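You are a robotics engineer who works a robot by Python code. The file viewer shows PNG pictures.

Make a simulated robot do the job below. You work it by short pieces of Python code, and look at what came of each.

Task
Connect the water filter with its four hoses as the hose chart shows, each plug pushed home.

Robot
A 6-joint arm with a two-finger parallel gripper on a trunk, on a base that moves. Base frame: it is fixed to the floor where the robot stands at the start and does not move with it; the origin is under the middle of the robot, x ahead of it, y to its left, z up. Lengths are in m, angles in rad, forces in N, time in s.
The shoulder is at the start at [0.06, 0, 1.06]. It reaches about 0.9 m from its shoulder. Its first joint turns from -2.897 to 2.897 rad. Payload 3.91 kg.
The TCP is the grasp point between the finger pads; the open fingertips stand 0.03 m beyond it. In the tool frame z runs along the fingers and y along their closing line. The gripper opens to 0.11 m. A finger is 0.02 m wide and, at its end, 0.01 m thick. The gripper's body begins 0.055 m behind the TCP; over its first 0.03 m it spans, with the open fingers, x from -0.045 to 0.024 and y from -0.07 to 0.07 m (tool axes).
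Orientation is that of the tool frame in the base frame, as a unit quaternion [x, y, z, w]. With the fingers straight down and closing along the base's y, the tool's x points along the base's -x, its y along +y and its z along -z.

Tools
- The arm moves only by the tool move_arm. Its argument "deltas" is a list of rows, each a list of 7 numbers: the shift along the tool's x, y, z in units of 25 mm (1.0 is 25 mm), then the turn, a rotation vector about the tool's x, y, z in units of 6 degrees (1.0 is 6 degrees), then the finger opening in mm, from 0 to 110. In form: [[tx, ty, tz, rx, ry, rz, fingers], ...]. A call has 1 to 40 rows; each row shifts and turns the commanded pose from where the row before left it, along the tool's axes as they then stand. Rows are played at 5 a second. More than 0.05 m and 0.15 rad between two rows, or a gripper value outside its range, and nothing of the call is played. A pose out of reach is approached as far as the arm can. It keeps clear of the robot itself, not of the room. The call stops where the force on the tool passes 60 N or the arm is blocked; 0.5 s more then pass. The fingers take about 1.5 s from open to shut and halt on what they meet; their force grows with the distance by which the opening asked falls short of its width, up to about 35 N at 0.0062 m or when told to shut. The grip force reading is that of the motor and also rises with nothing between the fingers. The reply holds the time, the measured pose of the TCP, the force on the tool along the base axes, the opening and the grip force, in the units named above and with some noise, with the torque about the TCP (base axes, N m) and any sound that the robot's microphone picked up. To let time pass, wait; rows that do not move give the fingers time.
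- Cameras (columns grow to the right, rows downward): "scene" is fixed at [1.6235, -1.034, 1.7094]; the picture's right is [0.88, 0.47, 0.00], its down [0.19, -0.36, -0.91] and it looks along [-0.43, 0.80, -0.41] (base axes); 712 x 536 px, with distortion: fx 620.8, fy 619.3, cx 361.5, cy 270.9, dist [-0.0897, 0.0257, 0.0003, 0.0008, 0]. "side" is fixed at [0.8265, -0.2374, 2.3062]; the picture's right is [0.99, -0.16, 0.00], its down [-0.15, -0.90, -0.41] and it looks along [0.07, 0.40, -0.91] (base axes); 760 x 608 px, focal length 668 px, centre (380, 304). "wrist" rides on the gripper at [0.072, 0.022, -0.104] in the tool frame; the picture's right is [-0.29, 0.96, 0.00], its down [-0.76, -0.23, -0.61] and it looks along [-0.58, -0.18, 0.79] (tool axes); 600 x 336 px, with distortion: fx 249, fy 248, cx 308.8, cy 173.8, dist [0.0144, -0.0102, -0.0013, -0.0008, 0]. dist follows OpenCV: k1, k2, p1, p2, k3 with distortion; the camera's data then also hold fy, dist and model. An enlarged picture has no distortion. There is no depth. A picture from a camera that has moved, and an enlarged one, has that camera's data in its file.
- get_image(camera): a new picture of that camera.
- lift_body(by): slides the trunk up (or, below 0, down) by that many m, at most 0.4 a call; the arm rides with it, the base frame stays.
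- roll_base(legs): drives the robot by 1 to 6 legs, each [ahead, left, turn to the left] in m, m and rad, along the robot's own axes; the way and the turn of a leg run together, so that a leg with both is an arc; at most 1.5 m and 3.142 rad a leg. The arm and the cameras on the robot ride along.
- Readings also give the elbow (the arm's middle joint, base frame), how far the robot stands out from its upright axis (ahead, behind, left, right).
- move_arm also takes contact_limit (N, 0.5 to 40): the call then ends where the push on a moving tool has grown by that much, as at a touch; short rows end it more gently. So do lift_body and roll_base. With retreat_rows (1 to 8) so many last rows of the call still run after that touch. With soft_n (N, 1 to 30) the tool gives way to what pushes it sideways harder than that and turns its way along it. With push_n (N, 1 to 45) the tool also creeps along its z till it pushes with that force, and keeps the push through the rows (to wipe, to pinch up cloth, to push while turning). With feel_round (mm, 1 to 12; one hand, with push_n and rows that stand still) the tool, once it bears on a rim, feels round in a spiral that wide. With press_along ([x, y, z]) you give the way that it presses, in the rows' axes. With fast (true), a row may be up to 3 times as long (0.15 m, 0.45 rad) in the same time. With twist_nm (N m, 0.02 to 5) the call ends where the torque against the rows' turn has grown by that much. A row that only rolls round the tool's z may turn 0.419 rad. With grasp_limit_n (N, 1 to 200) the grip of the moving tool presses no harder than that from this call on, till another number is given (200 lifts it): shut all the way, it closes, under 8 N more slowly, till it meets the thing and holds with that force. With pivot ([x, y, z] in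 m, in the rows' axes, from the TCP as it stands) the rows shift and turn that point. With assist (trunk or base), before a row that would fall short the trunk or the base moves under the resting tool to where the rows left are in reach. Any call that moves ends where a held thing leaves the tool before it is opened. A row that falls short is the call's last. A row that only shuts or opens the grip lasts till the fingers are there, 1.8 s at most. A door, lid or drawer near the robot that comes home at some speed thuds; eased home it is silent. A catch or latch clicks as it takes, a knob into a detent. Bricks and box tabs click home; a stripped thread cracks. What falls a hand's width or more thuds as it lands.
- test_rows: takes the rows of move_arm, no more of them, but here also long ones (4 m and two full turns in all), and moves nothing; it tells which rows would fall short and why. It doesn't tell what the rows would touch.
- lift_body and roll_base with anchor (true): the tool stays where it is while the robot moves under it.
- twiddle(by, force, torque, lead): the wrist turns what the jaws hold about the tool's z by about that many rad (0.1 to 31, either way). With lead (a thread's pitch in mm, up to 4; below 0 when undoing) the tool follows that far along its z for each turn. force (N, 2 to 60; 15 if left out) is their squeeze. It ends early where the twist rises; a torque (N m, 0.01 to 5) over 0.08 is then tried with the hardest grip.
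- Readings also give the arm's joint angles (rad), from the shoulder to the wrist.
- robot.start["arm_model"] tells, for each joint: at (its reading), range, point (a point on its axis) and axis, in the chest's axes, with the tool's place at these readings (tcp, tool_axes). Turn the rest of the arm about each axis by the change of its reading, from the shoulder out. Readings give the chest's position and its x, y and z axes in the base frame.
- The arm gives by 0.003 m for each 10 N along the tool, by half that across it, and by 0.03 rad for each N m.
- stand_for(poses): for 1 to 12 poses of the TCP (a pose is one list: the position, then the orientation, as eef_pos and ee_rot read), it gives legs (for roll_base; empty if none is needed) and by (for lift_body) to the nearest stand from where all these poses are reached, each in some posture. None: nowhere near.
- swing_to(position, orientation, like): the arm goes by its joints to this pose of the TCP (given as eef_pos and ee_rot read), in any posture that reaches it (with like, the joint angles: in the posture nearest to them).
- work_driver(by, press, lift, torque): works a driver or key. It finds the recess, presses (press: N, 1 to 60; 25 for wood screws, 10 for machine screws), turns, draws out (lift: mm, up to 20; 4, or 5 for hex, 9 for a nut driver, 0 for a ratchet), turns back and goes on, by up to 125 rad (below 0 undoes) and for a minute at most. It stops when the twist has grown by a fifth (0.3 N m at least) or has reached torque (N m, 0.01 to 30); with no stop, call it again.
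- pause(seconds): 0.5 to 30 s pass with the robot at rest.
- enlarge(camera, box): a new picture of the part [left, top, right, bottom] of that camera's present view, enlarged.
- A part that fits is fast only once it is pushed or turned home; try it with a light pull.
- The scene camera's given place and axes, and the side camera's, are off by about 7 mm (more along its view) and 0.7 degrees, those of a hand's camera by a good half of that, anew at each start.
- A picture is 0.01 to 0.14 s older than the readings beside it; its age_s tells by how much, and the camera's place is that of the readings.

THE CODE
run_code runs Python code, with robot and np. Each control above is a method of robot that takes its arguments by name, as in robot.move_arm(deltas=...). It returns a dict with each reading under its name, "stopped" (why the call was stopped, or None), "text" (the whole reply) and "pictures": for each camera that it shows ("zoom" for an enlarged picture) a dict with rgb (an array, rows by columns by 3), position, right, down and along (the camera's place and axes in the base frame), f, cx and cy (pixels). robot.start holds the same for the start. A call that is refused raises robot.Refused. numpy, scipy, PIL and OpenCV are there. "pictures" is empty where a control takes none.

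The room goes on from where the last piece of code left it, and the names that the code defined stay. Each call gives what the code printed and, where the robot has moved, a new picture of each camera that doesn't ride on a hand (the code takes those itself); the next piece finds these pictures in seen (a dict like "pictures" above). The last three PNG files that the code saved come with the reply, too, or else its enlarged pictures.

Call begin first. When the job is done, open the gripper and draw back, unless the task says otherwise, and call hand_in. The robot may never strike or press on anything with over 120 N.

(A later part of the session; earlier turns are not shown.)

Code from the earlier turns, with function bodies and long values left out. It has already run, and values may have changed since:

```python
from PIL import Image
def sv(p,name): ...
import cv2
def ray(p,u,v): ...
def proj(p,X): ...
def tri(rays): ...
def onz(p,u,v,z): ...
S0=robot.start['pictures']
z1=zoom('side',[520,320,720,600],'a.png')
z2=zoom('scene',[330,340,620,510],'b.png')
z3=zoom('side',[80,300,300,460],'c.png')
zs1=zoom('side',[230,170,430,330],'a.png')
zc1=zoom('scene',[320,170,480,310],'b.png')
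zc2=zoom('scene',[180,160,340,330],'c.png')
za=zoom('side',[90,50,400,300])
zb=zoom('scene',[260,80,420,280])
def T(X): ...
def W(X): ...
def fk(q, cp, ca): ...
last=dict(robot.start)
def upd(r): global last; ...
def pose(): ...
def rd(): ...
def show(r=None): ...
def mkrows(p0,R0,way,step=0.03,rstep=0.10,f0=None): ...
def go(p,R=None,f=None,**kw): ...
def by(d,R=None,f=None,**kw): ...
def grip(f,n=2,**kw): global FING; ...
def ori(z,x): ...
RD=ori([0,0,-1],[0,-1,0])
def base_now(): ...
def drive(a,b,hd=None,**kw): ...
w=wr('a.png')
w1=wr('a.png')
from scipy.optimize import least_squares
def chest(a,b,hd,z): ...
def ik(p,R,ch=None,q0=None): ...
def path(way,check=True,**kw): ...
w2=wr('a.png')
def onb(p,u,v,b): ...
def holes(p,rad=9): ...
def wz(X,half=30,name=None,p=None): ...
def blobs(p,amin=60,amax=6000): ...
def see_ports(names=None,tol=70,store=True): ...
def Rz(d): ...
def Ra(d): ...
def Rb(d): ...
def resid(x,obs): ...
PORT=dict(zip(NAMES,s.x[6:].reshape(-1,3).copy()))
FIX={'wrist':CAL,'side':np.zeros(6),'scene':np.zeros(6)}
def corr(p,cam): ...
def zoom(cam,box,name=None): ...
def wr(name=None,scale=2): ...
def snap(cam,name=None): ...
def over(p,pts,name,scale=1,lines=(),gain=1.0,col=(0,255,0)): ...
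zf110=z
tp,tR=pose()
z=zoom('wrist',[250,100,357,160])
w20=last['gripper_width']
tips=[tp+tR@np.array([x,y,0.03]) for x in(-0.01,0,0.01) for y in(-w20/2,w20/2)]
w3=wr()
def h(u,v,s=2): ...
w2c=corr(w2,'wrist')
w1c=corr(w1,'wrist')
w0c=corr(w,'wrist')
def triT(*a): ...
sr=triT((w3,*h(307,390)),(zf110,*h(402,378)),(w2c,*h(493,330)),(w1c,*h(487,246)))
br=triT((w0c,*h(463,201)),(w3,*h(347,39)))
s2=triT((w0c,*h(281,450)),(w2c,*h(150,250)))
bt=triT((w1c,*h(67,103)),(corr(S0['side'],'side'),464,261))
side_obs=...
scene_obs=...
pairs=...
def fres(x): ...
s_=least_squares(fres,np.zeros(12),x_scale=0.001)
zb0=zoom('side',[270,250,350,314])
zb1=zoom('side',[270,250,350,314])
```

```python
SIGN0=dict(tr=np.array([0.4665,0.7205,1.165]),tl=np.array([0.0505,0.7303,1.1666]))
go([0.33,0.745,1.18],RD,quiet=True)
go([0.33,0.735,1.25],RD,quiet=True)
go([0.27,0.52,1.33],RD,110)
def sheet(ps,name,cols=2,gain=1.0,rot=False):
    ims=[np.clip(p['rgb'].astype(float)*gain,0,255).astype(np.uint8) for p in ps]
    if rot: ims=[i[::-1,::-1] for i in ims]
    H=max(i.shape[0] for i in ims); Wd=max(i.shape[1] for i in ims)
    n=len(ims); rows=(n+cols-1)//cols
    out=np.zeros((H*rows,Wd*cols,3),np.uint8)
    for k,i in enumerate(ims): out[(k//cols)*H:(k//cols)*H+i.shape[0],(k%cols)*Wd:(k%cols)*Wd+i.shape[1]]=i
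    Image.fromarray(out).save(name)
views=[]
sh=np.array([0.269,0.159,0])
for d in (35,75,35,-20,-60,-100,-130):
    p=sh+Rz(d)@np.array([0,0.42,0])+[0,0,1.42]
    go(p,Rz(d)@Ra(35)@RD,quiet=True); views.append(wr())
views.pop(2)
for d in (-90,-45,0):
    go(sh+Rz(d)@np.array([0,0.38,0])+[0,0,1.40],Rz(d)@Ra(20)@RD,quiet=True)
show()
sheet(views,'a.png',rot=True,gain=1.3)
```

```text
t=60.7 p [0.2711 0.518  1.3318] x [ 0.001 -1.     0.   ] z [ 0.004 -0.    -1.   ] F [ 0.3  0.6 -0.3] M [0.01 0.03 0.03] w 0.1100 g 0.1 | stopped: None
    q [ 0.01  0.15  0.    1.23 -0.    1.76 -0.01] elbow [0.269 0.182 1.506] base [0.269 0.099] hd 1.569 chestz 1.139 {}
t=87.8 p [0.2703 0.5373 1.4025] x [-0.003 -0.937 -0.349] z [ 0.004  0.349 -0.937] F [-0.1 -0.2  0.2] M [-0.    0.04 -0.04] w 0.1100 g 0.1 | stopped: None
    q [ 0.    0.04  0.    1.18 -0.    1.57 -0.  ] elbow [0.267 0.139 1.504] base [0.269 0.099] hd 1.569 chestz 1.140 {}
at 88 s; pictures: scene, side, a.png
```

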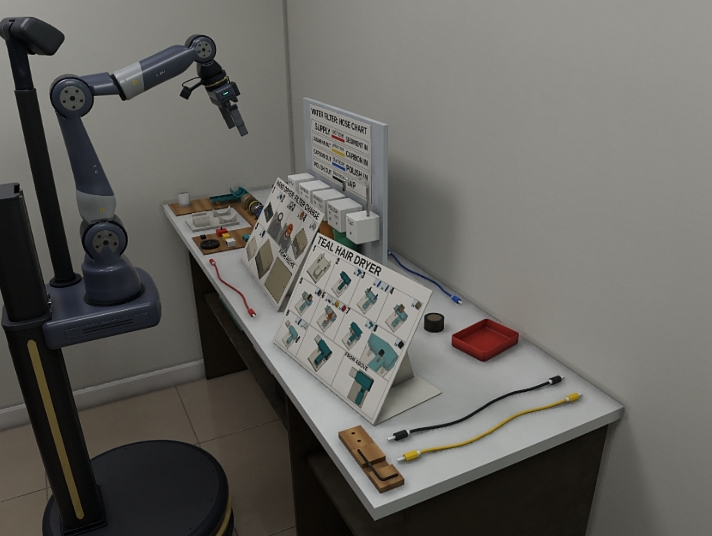

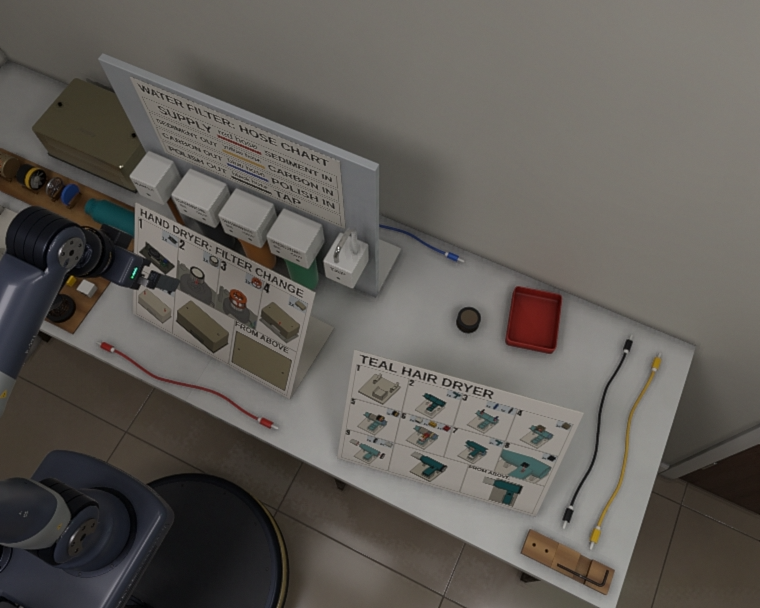

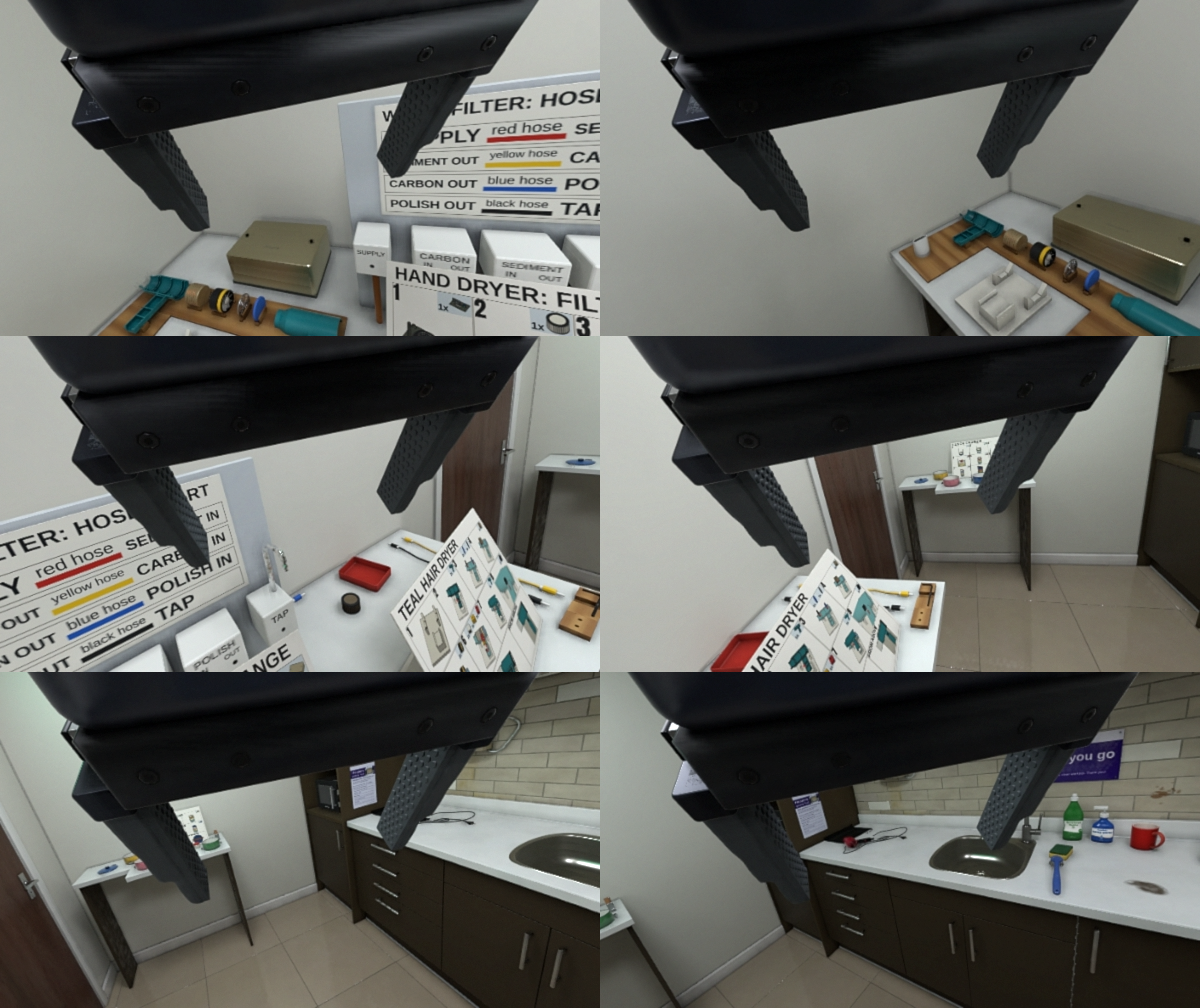

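```python
def sp(k,u,v): return (views[k],599-(u-600*(k%2)),335-(v-336*(k//2)))
print('sink left',triT(sp(4,510,856),sp(5,929,859)))
print('counter left front corner',triT(sp(4,347,821),sp(5,800,850)))
print('floor at cabinet side',T(onz(*sp(4,356,922),0)),T(onz(*sp(5,828,952),0)))
for uv in [(800,850),(1000,888),(1199,928),(929,859),(1035,868),(1057,893),(1147,887),(1145,848),(1073,840),(846,852),(905,832),(900,818),(1199,852)]:
    print(uv,T(onz(*sp(5,*uv),0.9)))
print('left wall',T(onz(*sp(1,891,250),0.9)),T(onz(*sp(1,1010,190),0.9)))
print('far wall',T(onz(*sp(3,1100,565),0.0)),T(onz(*sp(3,1030,590),0.0)))
# look under the work table
go([0.27,0.40,1.30],RD,quiet=True)
vv=[]
for d in (0,):
    pass
wr('a.png'); zoom('scene',[150,240,450,536],'b.png');
```

```text
sink left (array([ 1.1152, -1.0157,  0.8904]), array([0.0074, 0.0074]))
counter left front corner (array([ 2.1129, -0.9156,  0.8756]), array([0.0064, 0.0064]))
floor at cabinet side [ 2.0439 -0.8562  0.    ] [ 2.0768 -0.8671  0.    ]
(800, 850) [ 2.0639 -0.8878  0.9   ]
(1000, 888) [ 0.7413 -0.866   0.9   ]
(1199, 928) [ 0.2576 -0.8484  0.9   ]
(929, 859) [ 1.1151 -1.0117  0.9   ]
(1035, 868) [ 0.6533 -1.0597  0.9   ]
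(1057, 893) [ 0.5666 -0.8993  0.9   ]
(1147, 887) [ 0.3327 -1.0274  0.9   ]
(1145, 848) [ 0.2979 -1.3562  0.9   ]
(1073, 840) [ 0.5392 -1.3936  0.9   ]
(846, 852) [ 1.668  -0.9554  0.9   ]
(905, 832) [ 1.4762 -1.3465  0.9   ]
(900, 818) [ 1.7181 -1.6448  0.9   ]
(1199, 852) [ 0.1495 -1.3545  0.9   ]
left wall [-0.7076  0.4699  0.9   ] [-0.705   1.0815  0.9   ]
far wall [ 2.6615 -0.6015  0.    ] [ 2.3095 -0.018   0.    ]
at 89 s; pictures: scene, side, a.png, b.png
```

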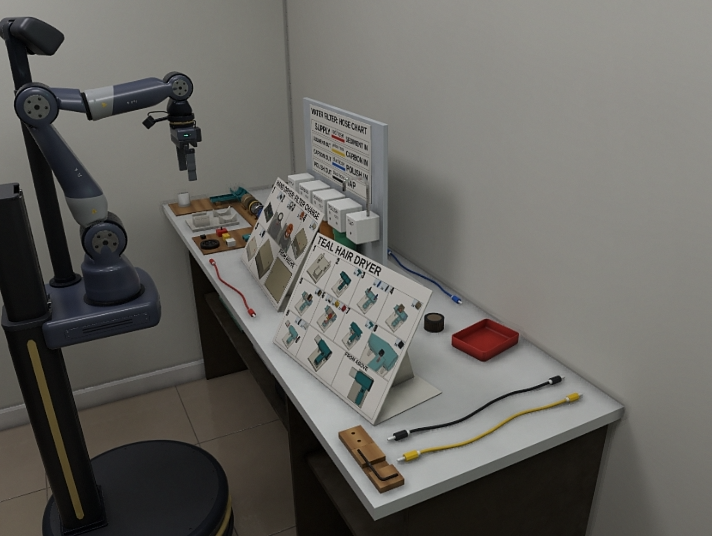

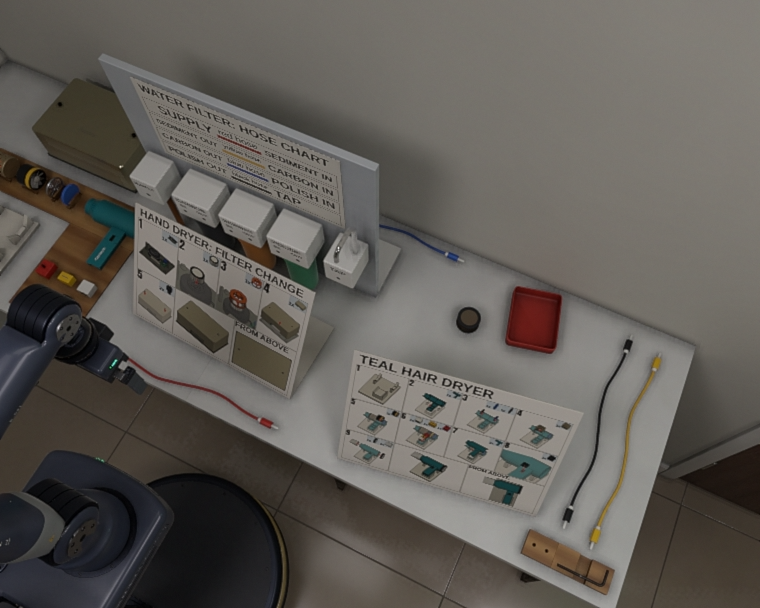

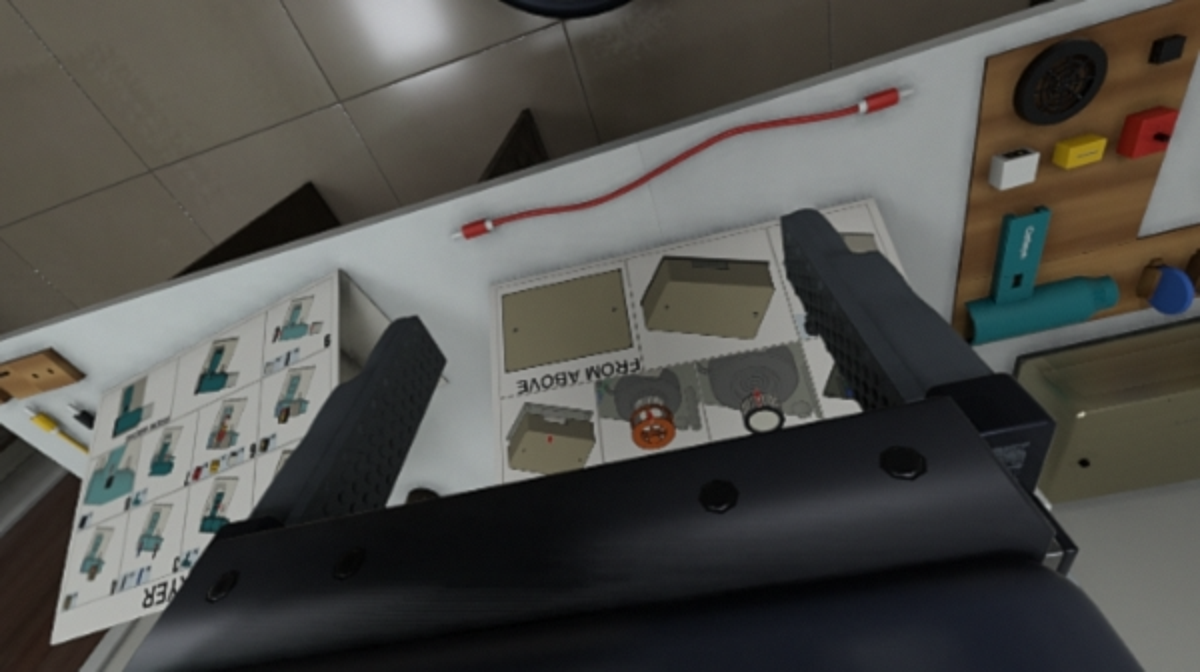

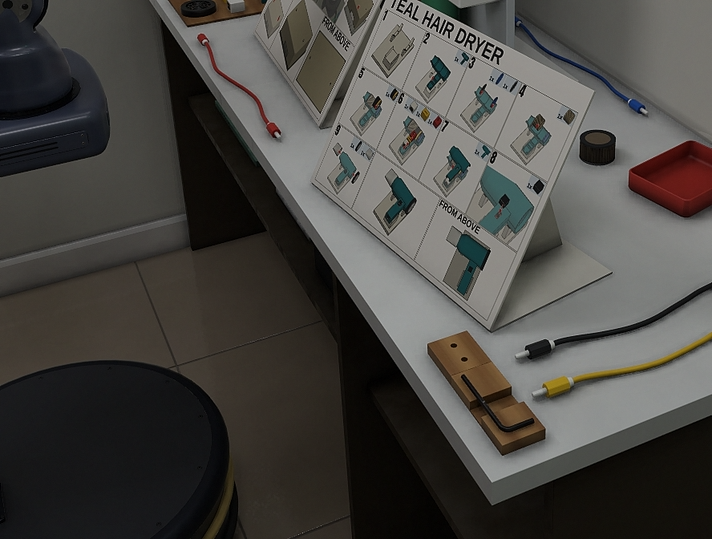

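```python
w4=wr()
print('panel floor corner',T(onz(w4,*h(310,183),0)),' shelf corner at z=.55',T(onz(w4,*h(527,110),0.55)))
go([0.27,0.45,1.38],Ra(15)@RD,quiet=True)
drive(0.27,-0.2)
drive(0.27,-0.2,0.0)
drive(0.27,-0.25,-np.pi/2)
views=[wr()]
drive(-0.1,-0.25,-np.pi/2); views.append(wr())
drive(0.8,-0.25,-np.pi/2); views.append(wr())
drive(1.35,-0.25,-np.pi/2); views.append(wr())
sheet(views,'a.png',rot=True,gain=1.2)
```

```text
panel floor corner [1.2048 0.5346 0.    ]  shelf corner at z=.55 [0.4268 0.4538 0.55  ]
t=92.7 p [0.2696 0.1566 1.379 ] x [-0.001 -0.967 -0.256] z [-0.003  0.256 -0.967] F [-0.2 -1.   0.1] M [ 0.01 -0.02 -0.01] w 0.1100 g 0.0 | stopped: None
    q [ 0.01 -0.16  0.    1.4   0.01  1.64 -0.01] elbow [ 0.265 -0.225  1.494] base [ 0.267 -0.194] hd 1.570 chestz 1.140 {}
t=96.8 p [ 0.6192 -0.1898  1.3789] x [-0.965 -0.044 -0.257] z [ 0.257  0.015 -0.966] F [0.3 1.  0. ] M [-0.03  0.01  0.01] w 0.1100 g 0.1 | stopped: None
    q [ 0.01 -0.16  0.    1.39  0.01  1.64 -0.01] elbow [ 0.242 -0.204  1.494] base [ 0.269 -0.202] hd 0.048 chestz 1.141 {}
t=101.2 p [ 0.2245 -0.5868  1.3785] x [ 0.027  0.966 -0.259] z [-0.004 -0.259 -0.966] F [ 0.9 -0.   0.3] M [-0.04 -0.04  0.  ] w 0.1100 g 0.0 | stopped: None
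    q [ 0.01 -0.16  0.    1.39  0.01  1.64 -0.01] elbow [ 0.239 -0.207  1.493] base [ 0.233 -0.236] hd -1.600 chestz 1.141 {}
t=103.6 p [-0.0948 -0.6097  1.3776] x [-0.008  0.966 -0.259] z [ 0.005 -0.259 -0.966] F [-0.7  0.5 -0.1] M [0.02 0.   0.03] w 0.1100 g 0.1 | stopped: None
    q [ 0.01 -0.16  0.    1.39  0.01  1.64 -0.01] elbow [-0.098 -0.231  1.497] base [-0.099 -0.257] hd -1.560 chestz 1.140 {}
t=108.3 p [ 0.785  -0.6017  1.3786] x [-0.008  0.966 -0.259] z [ 0.005 -0.259 -0.966] F [ 0.2 -0.7 -0.2] M [ 0.05  0.02 -0.02] w 0.1100 g 0.0 | stopped: None
    q [ 0.01 -0.16  0.    1.39  0.01  1.64 -0.01] elbow [ 0.785 -0.222  1.497] base [ 0.784 -0.246] hd -1.559 chestz 1.140 {}
t=111.6 p [ 1.3469 -0.6038  1.3795] x [-0.017  0.965 -0.26 ] z [ 0.008 -0.26  -0.966] F [0.3 0.1 0.9] M [ 0.02  0.   -0.03] w 0.1100 g 0.2 | stopped: None
    q [ 0.01 -0.16  0.    1.39  0.01  1.64 -0.01] elbow [ 1.345 -0.223  1.497] base [ 1.339 -0.248] hd -1.553 chestz 1.141 {}
at 112 s; pictures: scene, side, a.png
```

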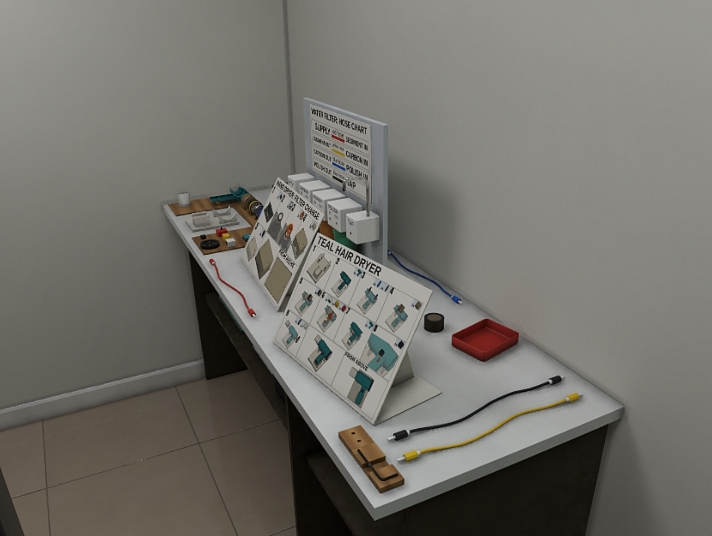

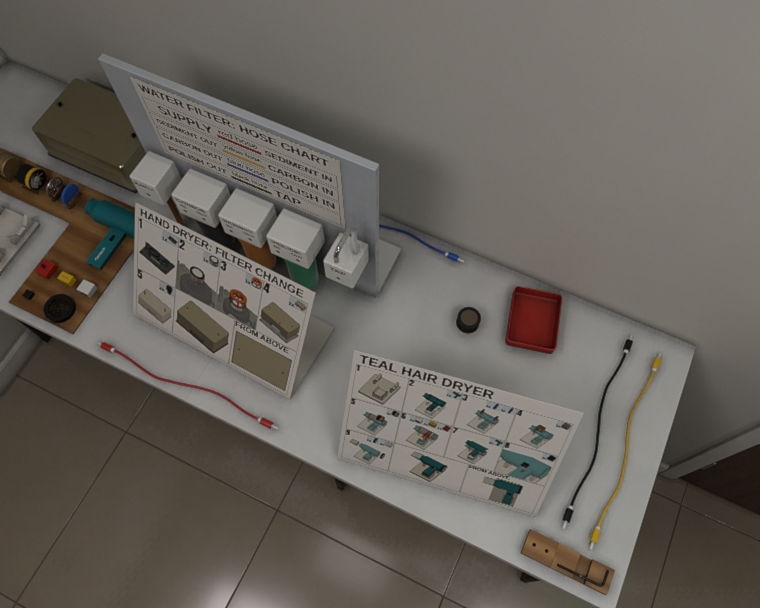

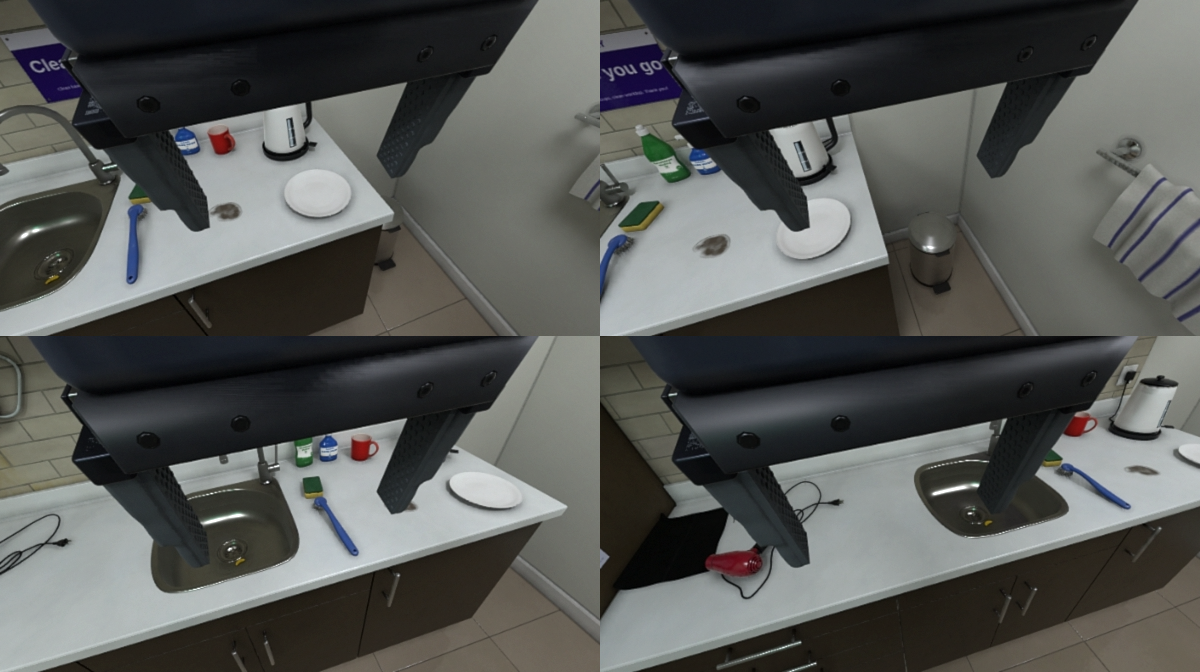

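```python
print('corner',triT(sp(0,393,213),sp(1,888,257),sp(2,567,507)))
print('brush end',triT(sp(0,132,281),sp(2,356,554),sp(3,1129,506)))
print('stain',triT(sp(0,227,211),sp(1,713,245),sp(3,1142,469)))
print('plug',triT(sp(2,68,541),sp(3,840,501)))
for k,uv in [(3,(914,482)),(3,(945,528)),(3,(843,501)),(3,(748,598)),(3,(771,570)),(3,(805,482)),(3,(900,588)),(3,(650,658)),(3,(870,462)),(2,(151,560)),(2,(100,650)),(2,(60,520))]:
    print(k,uv,T(onz(*sp(k,*uv),0.9)))
drive(1.35,-0.40,-np.pi/2)
go([1.36,-0.92,1.2],Rz(180)@RD)
wc=wr('a.png')
```

```text
corner (array([-0.1079, -0.8459,  0.8967]), array([0.0029, 0.0013, 0.002 ]))
brush end (array([ 0.5673, -0.8846,  0.9087]), array([0.0018, 0.004 , 0.003 ]))
stain (array([ 0.3307, -1.0248,  0.904 ]), array([0.0027, 0.001 , 0.002 ]))
plug (array([ 1.4112, -1.245 ,  0.8993]), array([0.0005, 0.0005]))
3 (914, 482) [ 1.1204 -1.2596  0.9   ]
3 (945, 528) [ 1.1148 -0.9926  0.9   ]
3 (843, 501) [ 1.4006 -1.2409  0.9   ]
3 (748, 598) [ 1.6763 -0.9335  0.9   ]
3 (771, 570) [ 1.6282 -1.0047  0.9   ]
3 (805, 482) [ 1.5374 -1.4262  0.9   ]
3 (900, 588) [ 1.3049 -0.8412  0.9   ]
3 (650, 658) [ 1.8627 -0.8487  0.9   ]
3 (870, 462) [ 1.2508 -1.4807  0.9   ]
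2 (151, 560) [ 1.1248 -1.0621  0.9   ]
2 (100, 650) [ 1.1945 -0.836   0.9   ]
2 (60, 520) [ 1.4873 -1.3784  0.9   ]
t=113.3 p [ 1.3484 -0.7543  1.3794] x [ 0.005  0.967 -0.256] z [ 0.003 -0.256 -0.967] F [-0.1  0.  -0.1] M [ 0.02 -0.01  0.02] w 0.1100 g 0.3 | stopped: None
    q [ 0.01 -0.16  0.    1.39  0.01  1.64 -0.01] elbow [ 1.353 -0.375  1.496] base [ 1.352 -0.4  ] hd -1.573 chestz 1.141 {}
t=116.2 p [ 1.3591 -0.9203  1.1994] x [-0.001  1.     0.   ] z [ 0.  0. -1.] F [-0.3 -0.1  0.9] M [ 0.   -0.02 -0.02] w 0.1100 g 0.1 | stopped: None
    q [-0.02  0.44  0.    1.27  0.    1.43  0.01] elbow [ 1.351 -0.591  1.483] base [ 1.352 -0.4  ] hd -1.573 chestz 1.140 {}
at 116 s; pictures: scene, side, a.png
```

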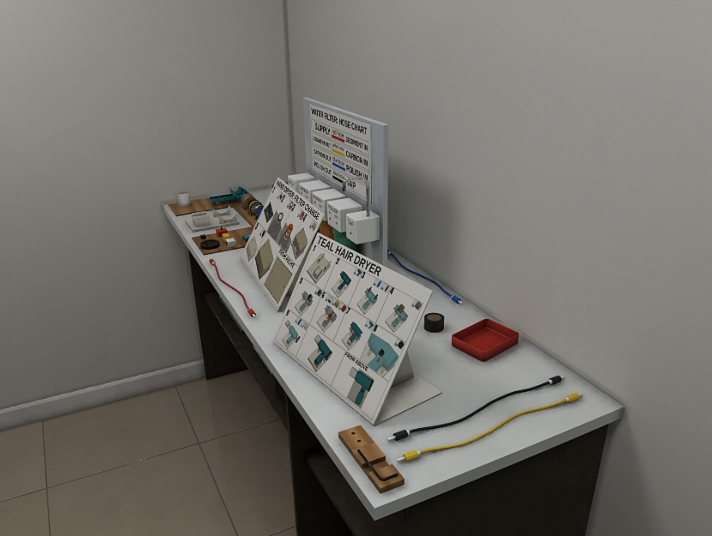

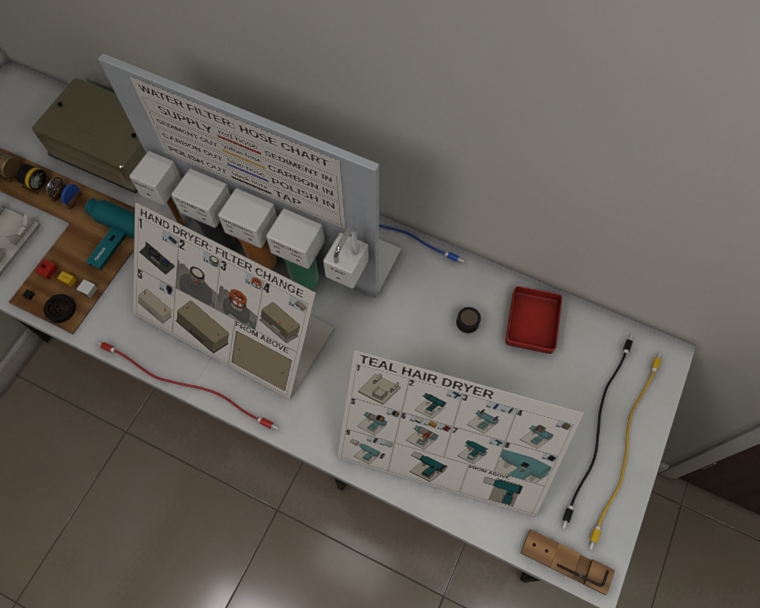

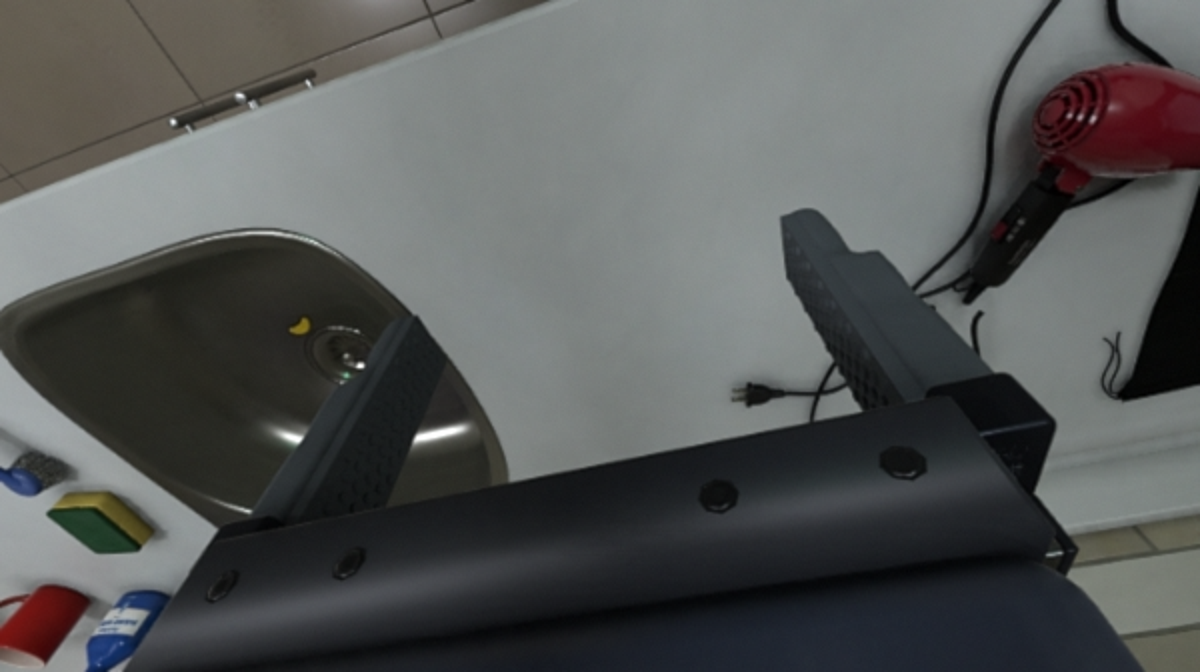

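```python
for uv in [(1050,5),(990,140),(975,220),(915,290),(440,345),(400,300),(505,470),(560,2),(200,130),(735,395)]:
    print(uv,T(onz(wc,*h(*uv),0.9)))
go([1.375,-0.93,0.96],Rz(180)@RD,0)
go([1.375,-0.93,0.915],Rz(180)@RD,contact_limit=3)
go([1.375,-0.93,1.25],Rz(180)@RD,110)
go([1.36,-0.75,1.36],Rz(180)@RD)
drive(1.35,-0.2,-np.pi/2)
drive(0.6,-0.2,-np.pi/2)
drive(0.4,-0.2,0)
drive(0.26,-0.1,np.pi/2)
drive(0.26,0.13,np.pi/2)
```

```text
(1050, 5) [ 1.6599 -0.9472  0.9   ]
(990, 140) [ 1.6338 -1.029   0.9   ]
(975, 220) [ 1.6313 -1.0957  0.9   ]
(915, 290) [ 1.5871 -1.1538  0.9   ]
(440, 345) [ 1.1342 -1.0832  0.9   ]
(400, 300) [ 1.1249 -1.025   0.9   ]
(505, 470) [ 1.1142 -1.2818  0.9   ]
(560, 2) [ 1.3499 -0.8529  0.9   ]
(200, 130) [ 1.0635 -0.85    0.9   ]
(735, 395) [ 1.4072 -1.2381  0.9   ]
t=118.5 p [ 1.3764 -0.9309  0.9628] x [-0.002  1.    -0.004] z [-0.    -0.004 -1.   ] F [-0.2 -0.1 -0.7] M [-0.02 -0.01 -0.02] w 0.0000 g 27.3 | stopped: None
    q [-0.06  0.8   0.    1.51  0.    0.83  0.05] elbow [ 1.363 -0.701  1.414] base [ 1.352 -0.4  ] hd -1.573 chestz 1.140 {}
t=120.7 p [ 1.3757 -0.9294  0.9311] x [-0.002  1.    -0.003] z [ 0.001 -0.003 -1.   ] F [-0.7  0.3  1.4] M [ 0.03  0.02 -0.01] w 0.0000 g 27.5 | stopped: stopped in row 2: the force on the tool changed by as much as was asked; the commanded pose now lies on the row's line, as far along as the tool got
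    q [-0.05  0.86  0.    1.52  0.    0.76  0.05] elbow [ 1.364 -0.717  1.402] base [ 1.352 -0.4  ] hd -1.573 chestz 1.140 {}
t=123.4 p [ 1.3766 -0.9296  1.2464] x [0.004 1.    0.003] z [ 0.004  0.003 -1.   ] F [ 0.2 -1.1 -0.3] M [ 0.03 -0.02  0.01] w 0.1095 g 0.1 | stopped: None
    q [-0.05  0.45  0.    1.11  0.    1.58  0.06] elbow [ 1.358 -0.595  1.483] base [ 1.352 -0.4  ] hd -1.573 chestz 1.140 {}
t=126.1 p [ 1.3582 -0.7546  1.3592] x [-0.002  1.     0.002] z [-0.004  0.002 -1.   ] F [0.3 0.5 0.1] M [-0.04  0.01  0.  ] w 0.1095 g 0.0 | stopped: None
    q [-0.03 -0.02  0.    1.32 -0.    1.84  0.02] elbow [ 1.35  -0.424  1.504] base [ 1.352 -0.4  ] hd -1.573 chestz 1.141 {}
t=128.0 p [ 1.3582 -0.5538  1.3594] x [-0.011  1.     0.002] z [-0.004  0.002 -1.   ] F [-0.1 -0.8  0.9] M [ 0.01 -0.    0.  ] w 0.1095 g 0.0 | stopped: None
    q [-0.03 -0.02  0.    1.32 -0.    1.84  0.02] elbow [ 1.347 -0.223  1.503] base [ 1.35 -0.2 ] hd -1.567 chestz 1.140 {}
t=132.2 p [ 0.5987 -0.5515  1.3598] x [-0.001  1.     0.002] z [-0.004  0.002 -1.   ] F [-0.5 -0.5 -0.2] M [-0.01 -0.01  0.02] w 0.1095 g 0.1 | stopped: None
    q [-0.03 -0.02  0.    1.32 -0.    1.84  0.02] elbow [ 0.592 -0.221  1.502] base [ 0.589 -0.198] hd -1.573 chestz 1.141 {}
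t=136.3 p [ 0.83   -0.3054  1.3596] x [-1.    -0.022  0.002] z [-0.002 -0.007 -1.   ] F [-0.3  0.1 -0.4] M [0.02 0.01 0.01] w 0.1095 g 0.0 | stopped: None
    q [-0.03 -0.02  0.    1.32 -0.    1.84  0.02] elbow [ 0.497 -0.321  1.504] base [ 0.481 -0.318] hd 0.012 chestz 1.140 {}
t=140.6 p [0.1869 0.036  1.3586] x [ 0.029 -1.     0.001] z [ 0.006 -0.001 -1.   ] F [ 1.  -0.4  0. ] M [ 0.    0.   -0.01] w 0.1095 g 0.0 | stopped: None
    q [-0.03 -0.02  0.    1.32 -0.01  1.84  0.02] elbow [ 0.201 -0.292  1.506] base [ 0.203 -0.313] hd 1.591 chestz 1.139 {}
t=143.3 p [0.2519 0.481  1.3598] x [ 0.017 -1.    -0.002] z [ 0.005  0.002 -1.   ] F [0.4 0.  0.3] M [0.   0.01 0.  ] w 0.1095 g 0.1 | stopped: None
    q [-0.03 -0.02  0.    1.32 -0.    1.84  0.02] elbow [0.263 0.15  1.503] base [0.263 0.129] hd 1.580 chestz 1.140 {}
at 143 s; pictures: scene, side
```

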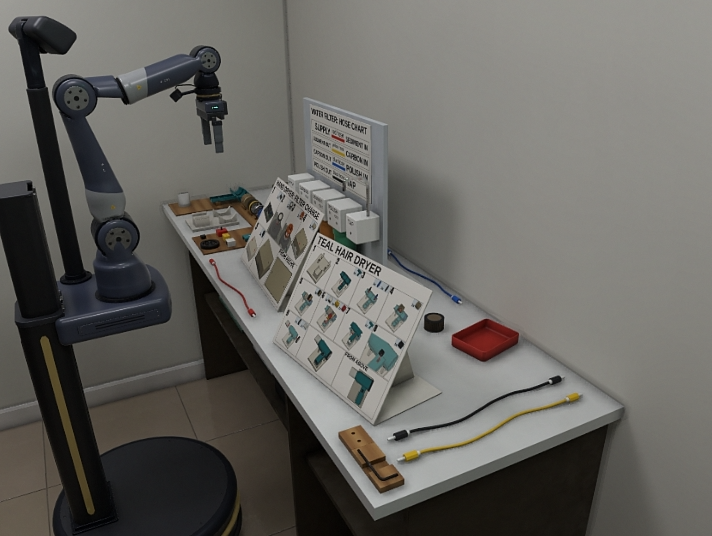

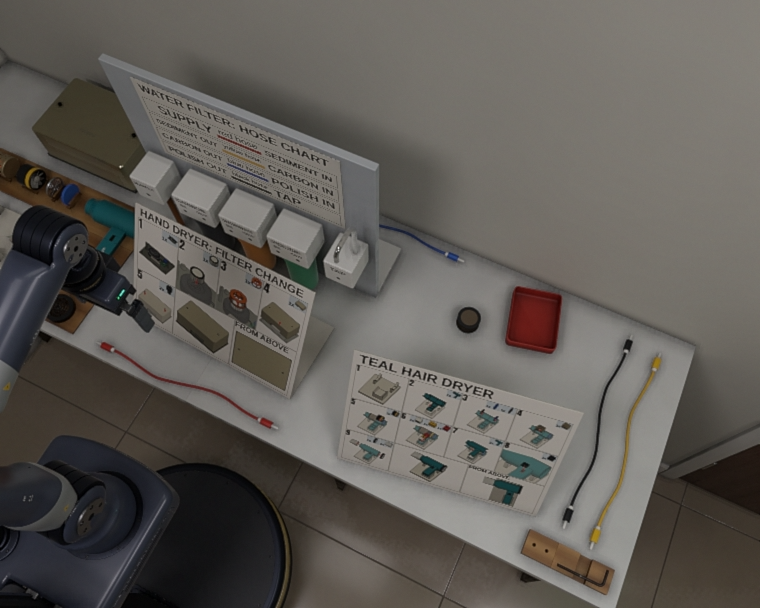

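```python
def drive(a,b,hd=None,**kw):
    p,h_=base_now(); d=np.array([a,b])-p
    c,s=np.cos(h_),np.sin(h_)
    legs=[]
    if np.linalg.norm(d)>0.004: legs.append([float(c*d[0]+s*d[1]),float(-s*d[0]+c*d[1]),0.0])
    if hd is not None and abs(hd-h_)>0.012: legs.append([0.,0.,float(hd-h_)])
    if not legs: return
    r=upd(robot.roll_base(legs=legs,**kw)); show(); return r
def mask(p,col):
    hsv=cv2.cvtColor(p['rgb'].astype(np.uint8),cv2.COLOR_RGB2HSV).astype(int); H,S,V=hsv[...,0],hsv[...,1],hsv[...,2]
    if col=='red': return ((H<5)|(H>172))&(S>150)&(V>35)
    if col=='yellow': return (H>18)&(H<32)&(S>170)&(V>50)
    if col=='blue': return (H>103)&(H<120)&(S>160)&(V>30)
def ortho(p,a0,a1,b0,b1,z,res=0.0005,name=None,gain=1.0,grid=0.05):
    A,B=np.meshgrid(np.arange(a0,a1,res),np.arange(b1,b0,-res))
    X=W(np.stack([A.ravel(),B.ravel(),np.full(A.size,z)],1))
    uv=proj(p,X).astype(np.float32); behind=((X-p['position'])@p['along'])<0.01; uv[behind]=-10
    im=cv2.remap(p['rgb'].astype(np.uint8),uv[:,0].reshape(A.shape),uv[:,1].reshape(A.shape),cv2.INTER_CUBIC)
    im=np.clip(im*float(gain),0,255).astype(np.uint8)
    if grid:
        for a in np.arange(np.ceil(a0/grid-1e-6),a1/grid)*grid:
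            x=int(round((a-a0)/res)); cv2.putText(im,'%.2f'%a,(x+2,12),0,0.4,(0,255,255),1)
            for b in np.arange(np.ceil(b0/grid-1e-6),b1/grid)*grid:
                cv2.drawMarker(im,(x,int(round((b1-b)/res))),(0,255,255),cv2.MARKER_CROSS,7,1)
        for b in np.arange(np.ceil(b0/grid-1e-6),b1/grid)*grid: cv2.putText(im,'%.2f'%b,(2,int(round((b1-b)/res))-3),0,0.4,(0,255,255),1)
    if name: Image.fromarray(im).save(name)
    return im
go([0.26,0.52,1.25],RD)
w5=wr()
ortho(w5,-0.08,0.56,0.43,0.66,0.903,0.0005,'a.png')
go([0.26,0.66,1.28],RD)
w6=wr()
ortho(w6,-0.08,0.56,0.62,0.85,1.165,0.0005,'b.png');
```

```text
t=144.5 p [0.2605 0.5184 1.2499] x [-0.002 -1.     0.001] z [-0.003 -0.001 -1.   ] F [ 0.9 -0.6 -1.3] M [-0.01  0.04  0.01] w 0.1095 g 0.1 | stopped: None
    q [0.01 0.07 0.   1.56 0.   1.51 0.  ] elbow [0.26  0.184 1.505] base [0.263 0.129] hd 1.580 chestz 1.140 {}
t=146.6 p [0.2572 0.6628 1.28  ] x [-0.002 -1.     0.001] z [-0.003 -0.001 -1.   ] F [-0.2  0.6 -0.6] M [ 0.04 -0.01  0.02] w 0.1095 g 0.0 | stopped: None
    q [0.   0.46 0.   1.01 0.   1.68 0.01] elbow [0.262 0.324 1.479] base [0.263 0.129] hd 1.580 chestz 1.140 {}
at 147 s; pictures: scene, side, a.png, b.png
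```

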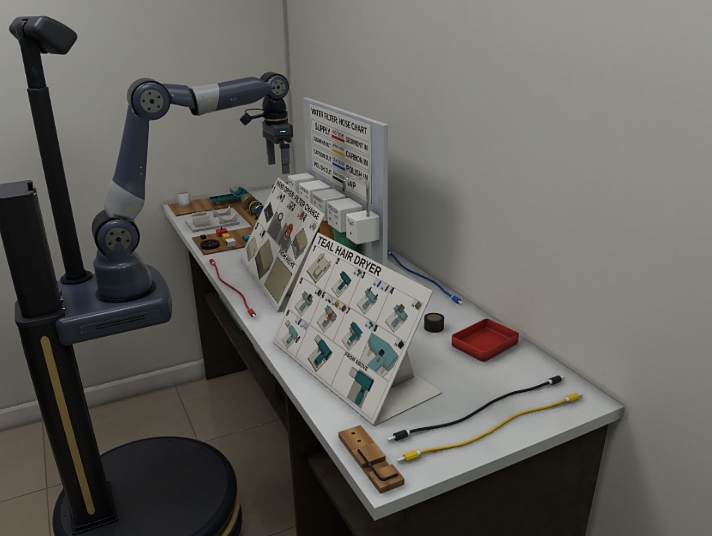

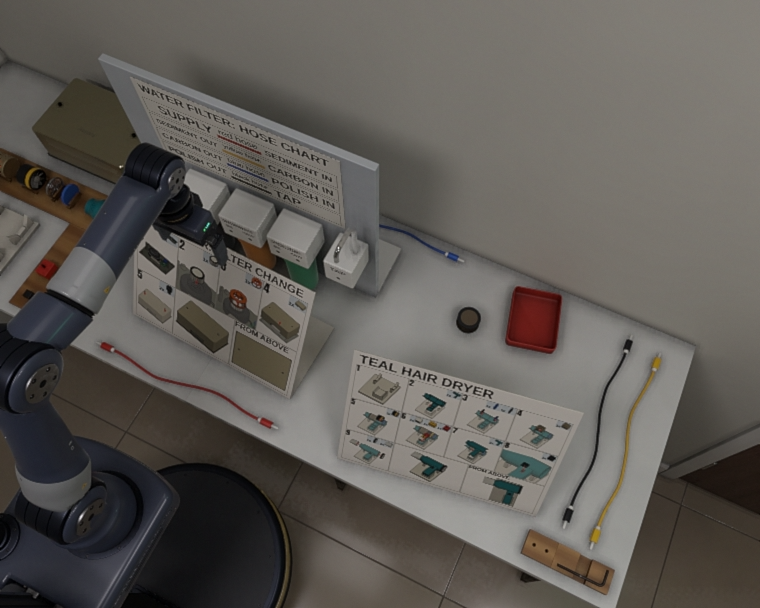

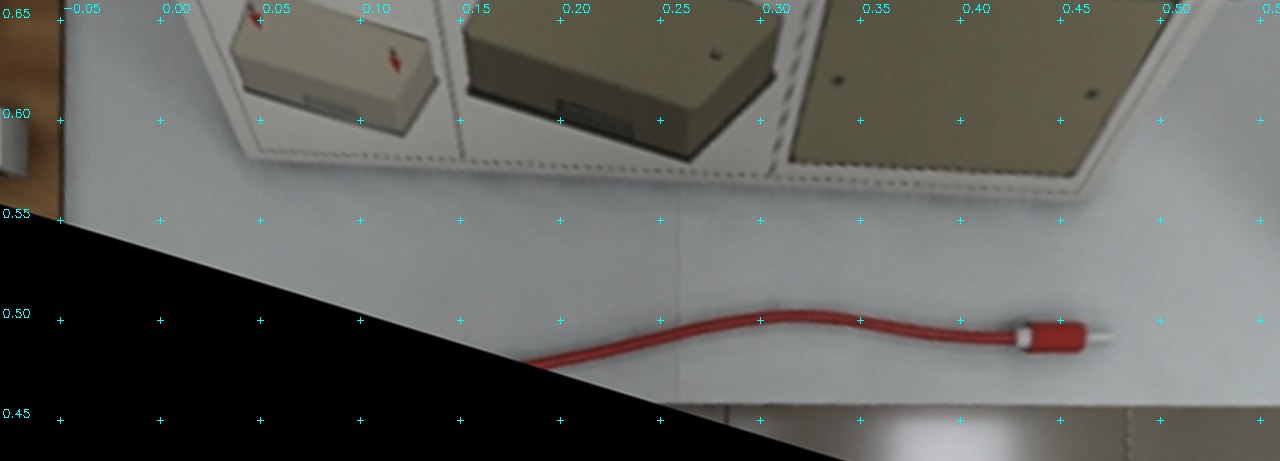

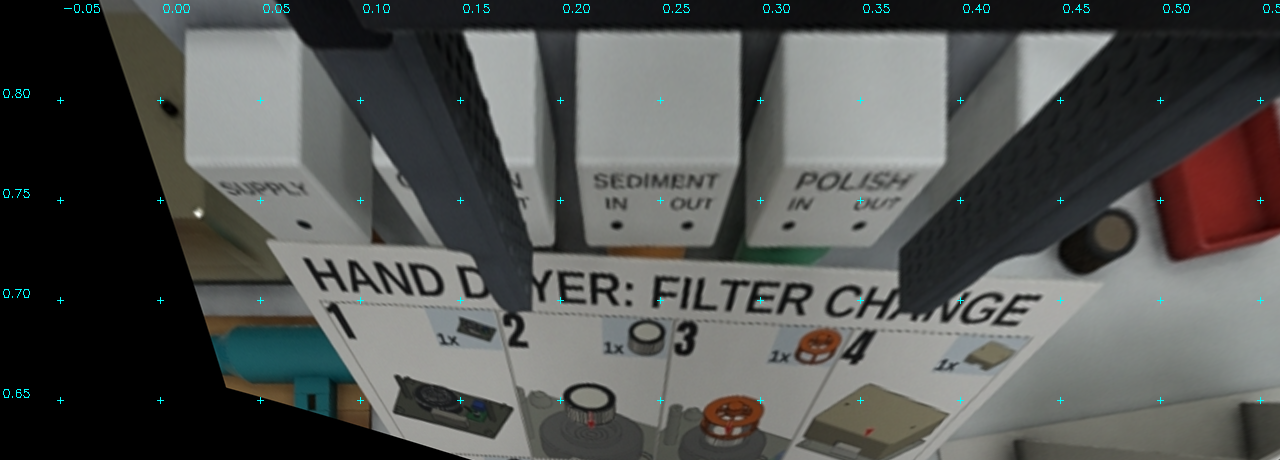

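```python
go([0.26,0.748,1.23],RD,quiet=True)
go([0.26,0.748,1.178],RD,contact_limit=3)
go([0.26,0.694,1.178],RD,contact_limit=6)
go([0.26,0.706,1.18],RD,quiet=True)
go([0.26,0.70,1.24],RD,quiet=True)
go([0.26,0.63,1.28],RD)
w6=wr()
ortho(w6,-0.08,0.56,0.62,0.85,1.165,0.0005,'b.png')
go([0.26,0.50,1.28],RD)
w5=wr()
ortho(w5,-0.08,0.56,0.43,0.66,0.903,0.0005,'a.png');
```

```text
t=150.4 p [0.2604 0.7467 1.1788] x [-0.004 -1.    -0.002] z [ 0.005  0.002 -1.   ] F [-0.3 -0.1  0.3] M [-0.    0.02 -0.01] w 0.1095 g 0.1 | stopped: None
    q [ 0.01  0.74  0.    0.88 -0.    1.52  0.  ] elbow [0.261 0.411 1.428] base [0.263 0.129] hd 1.580 chestz 1.139 {}
t=153.0 p [0.2613 0.6942 1.1779] x [ 0.004 -1.     0.005] z [ 0.002 -0.005 -1.   ] F [-0.4  0.7  0.1] M [0.04 0.   0.02] w 0.1095 g 0.0 | stopped: None
    q [ 0.01  0.59  0.    1.12  0.    1.44 -0.  ] elbow [0.26  0.365 1.461] base [0.263 0.129] hd 1.580 chestz 1.139 {}
t=155.8 p [0.2625 0.631  1.2802] x [ 0.005 -1.     0.003] z [ 0.001 -0.003 -1.   ] F [-0.  -0.1  0.8] M [-0.02 -0.03  0.  ] w 0.1095 g 0.1 | stopped: None
    q [ 0.01  0.37  0.    1.12  0.    1.65 -0.01] elbow [0.262 0.294 1.489] base [0.263 0.129] hd 1.580 chestz 1.139 {}
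t=157.9 p [0.2599 0.4984 1.2809] x [-0.007 -1.     0.   ] z [ 0.  0. -1.] F [-0.5  0.   0.1] M [-0.01 -0.01 -0.02] w 0.1095 g 0.0 | stopped: None
    q [0.   0.01 0.   1.52 0.   1.6  0.01] elbow [0.259 0.163 1.508] base [0.263 0.129] hd 1.580 chestz 1.140 {}
at 158 s; pictures: scene, side, b.png, a.png
```

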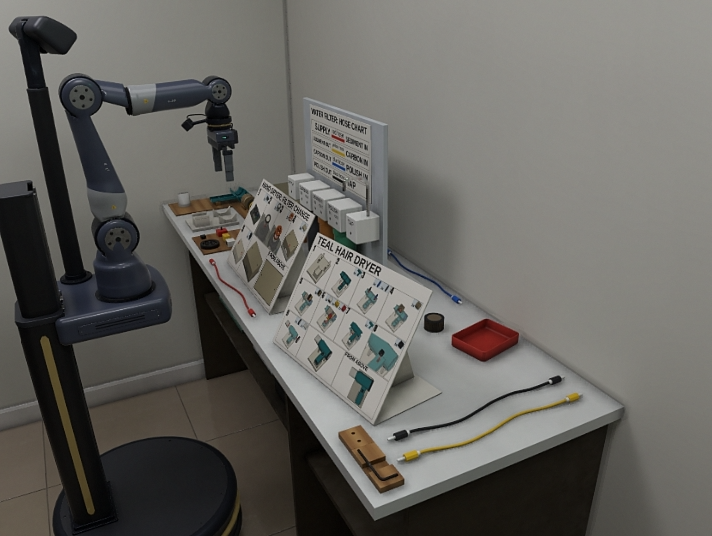

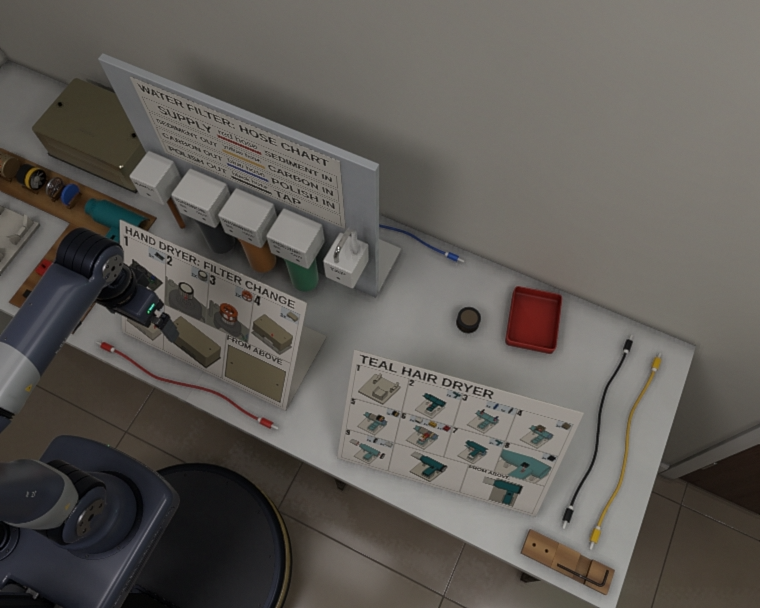

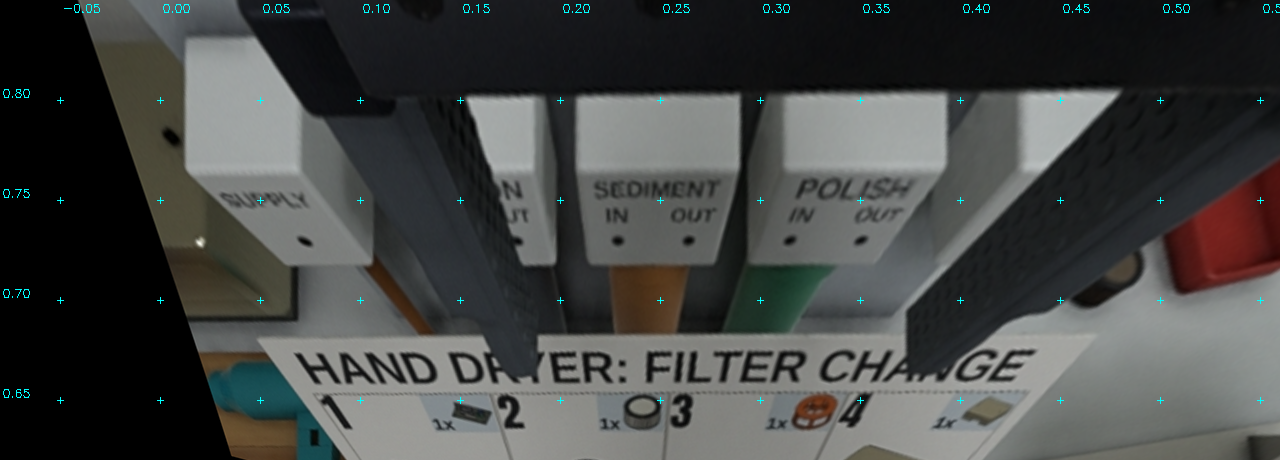

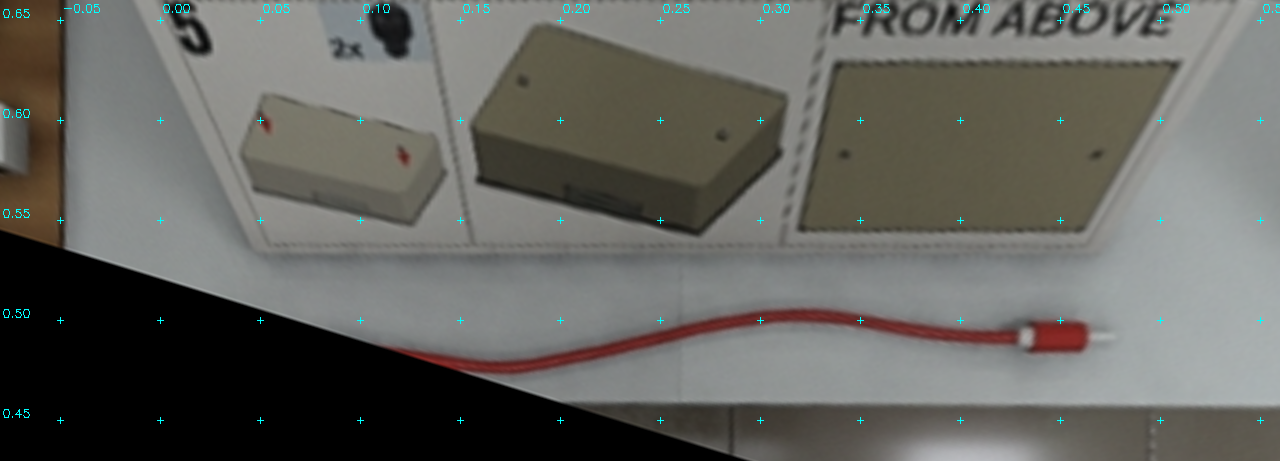

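```python
ps=snap('side'); pc=snap('scene')
print('platform front right corner',triT((ps,177,505),(pc,170,283)))
print('leg corner',T(onz(w4,*h(527,110),0)),T(onz(ps,342,489,0)),T(onz(ps,524,581,0)),T(onz(ps,42,341,0)))
RS=ori([0,-0.5,-0.866],[1,0,0])
for bb in (0.13,0.18,0.21,0.25):
    for zz in (1.154,1.22):
        q,e,J=ik(np.array([0.2585,0.676,zz]),RS,chest(0.26,bb,np.pi/2,1.148),[0,0.5,0,1,0,1.8,-1.5]); print(bb,zz,q.round(2),round(e,4))
zoom('scene',[30,230,330,456],'a.png');
```

```text
platform front right corner (array([0.404 , 0.2825, 1.0294]), array([0.0123, 0.0123]))
leg corner [0.5476 0.5373 0.    ] [0.5424 0.5476 0.    ] [1.194 0.544 0.   ] [-0.6945  0.5429  0.    ]
0.13 1.154 [-0.    0.87  0.    0.83  0.    1.96 -1.57] 0.0
0.13 1.22 [-0.    0.77  0.    0.83  0.    2.01 -1.57] 0.0244
0.18 1.154 [-0.01  0.73  0.    1.08  0.    1.86 -1.57] 0.0
0.18 1.22 [-0.01  0.67  0.    0.98  0.    2.01 -1.57] 0.0042
0.21 1.154 [-0.01  0.65  0.    1.21  0.    1.8  -1.57] 0.0
0.21 1.22 [-0.01  0.59  0.    1.1   0.    1.98 -1.56] 0.0
0.25 1.154 [-0.01  0.55  0.    1.37  0.    1.74 -1.57] 0.0
0.25 1.22 [-0.01  0.48  0.    1.26  0.    1.92 -1.56] 0.0
at 158 s; pictures: a.png
```

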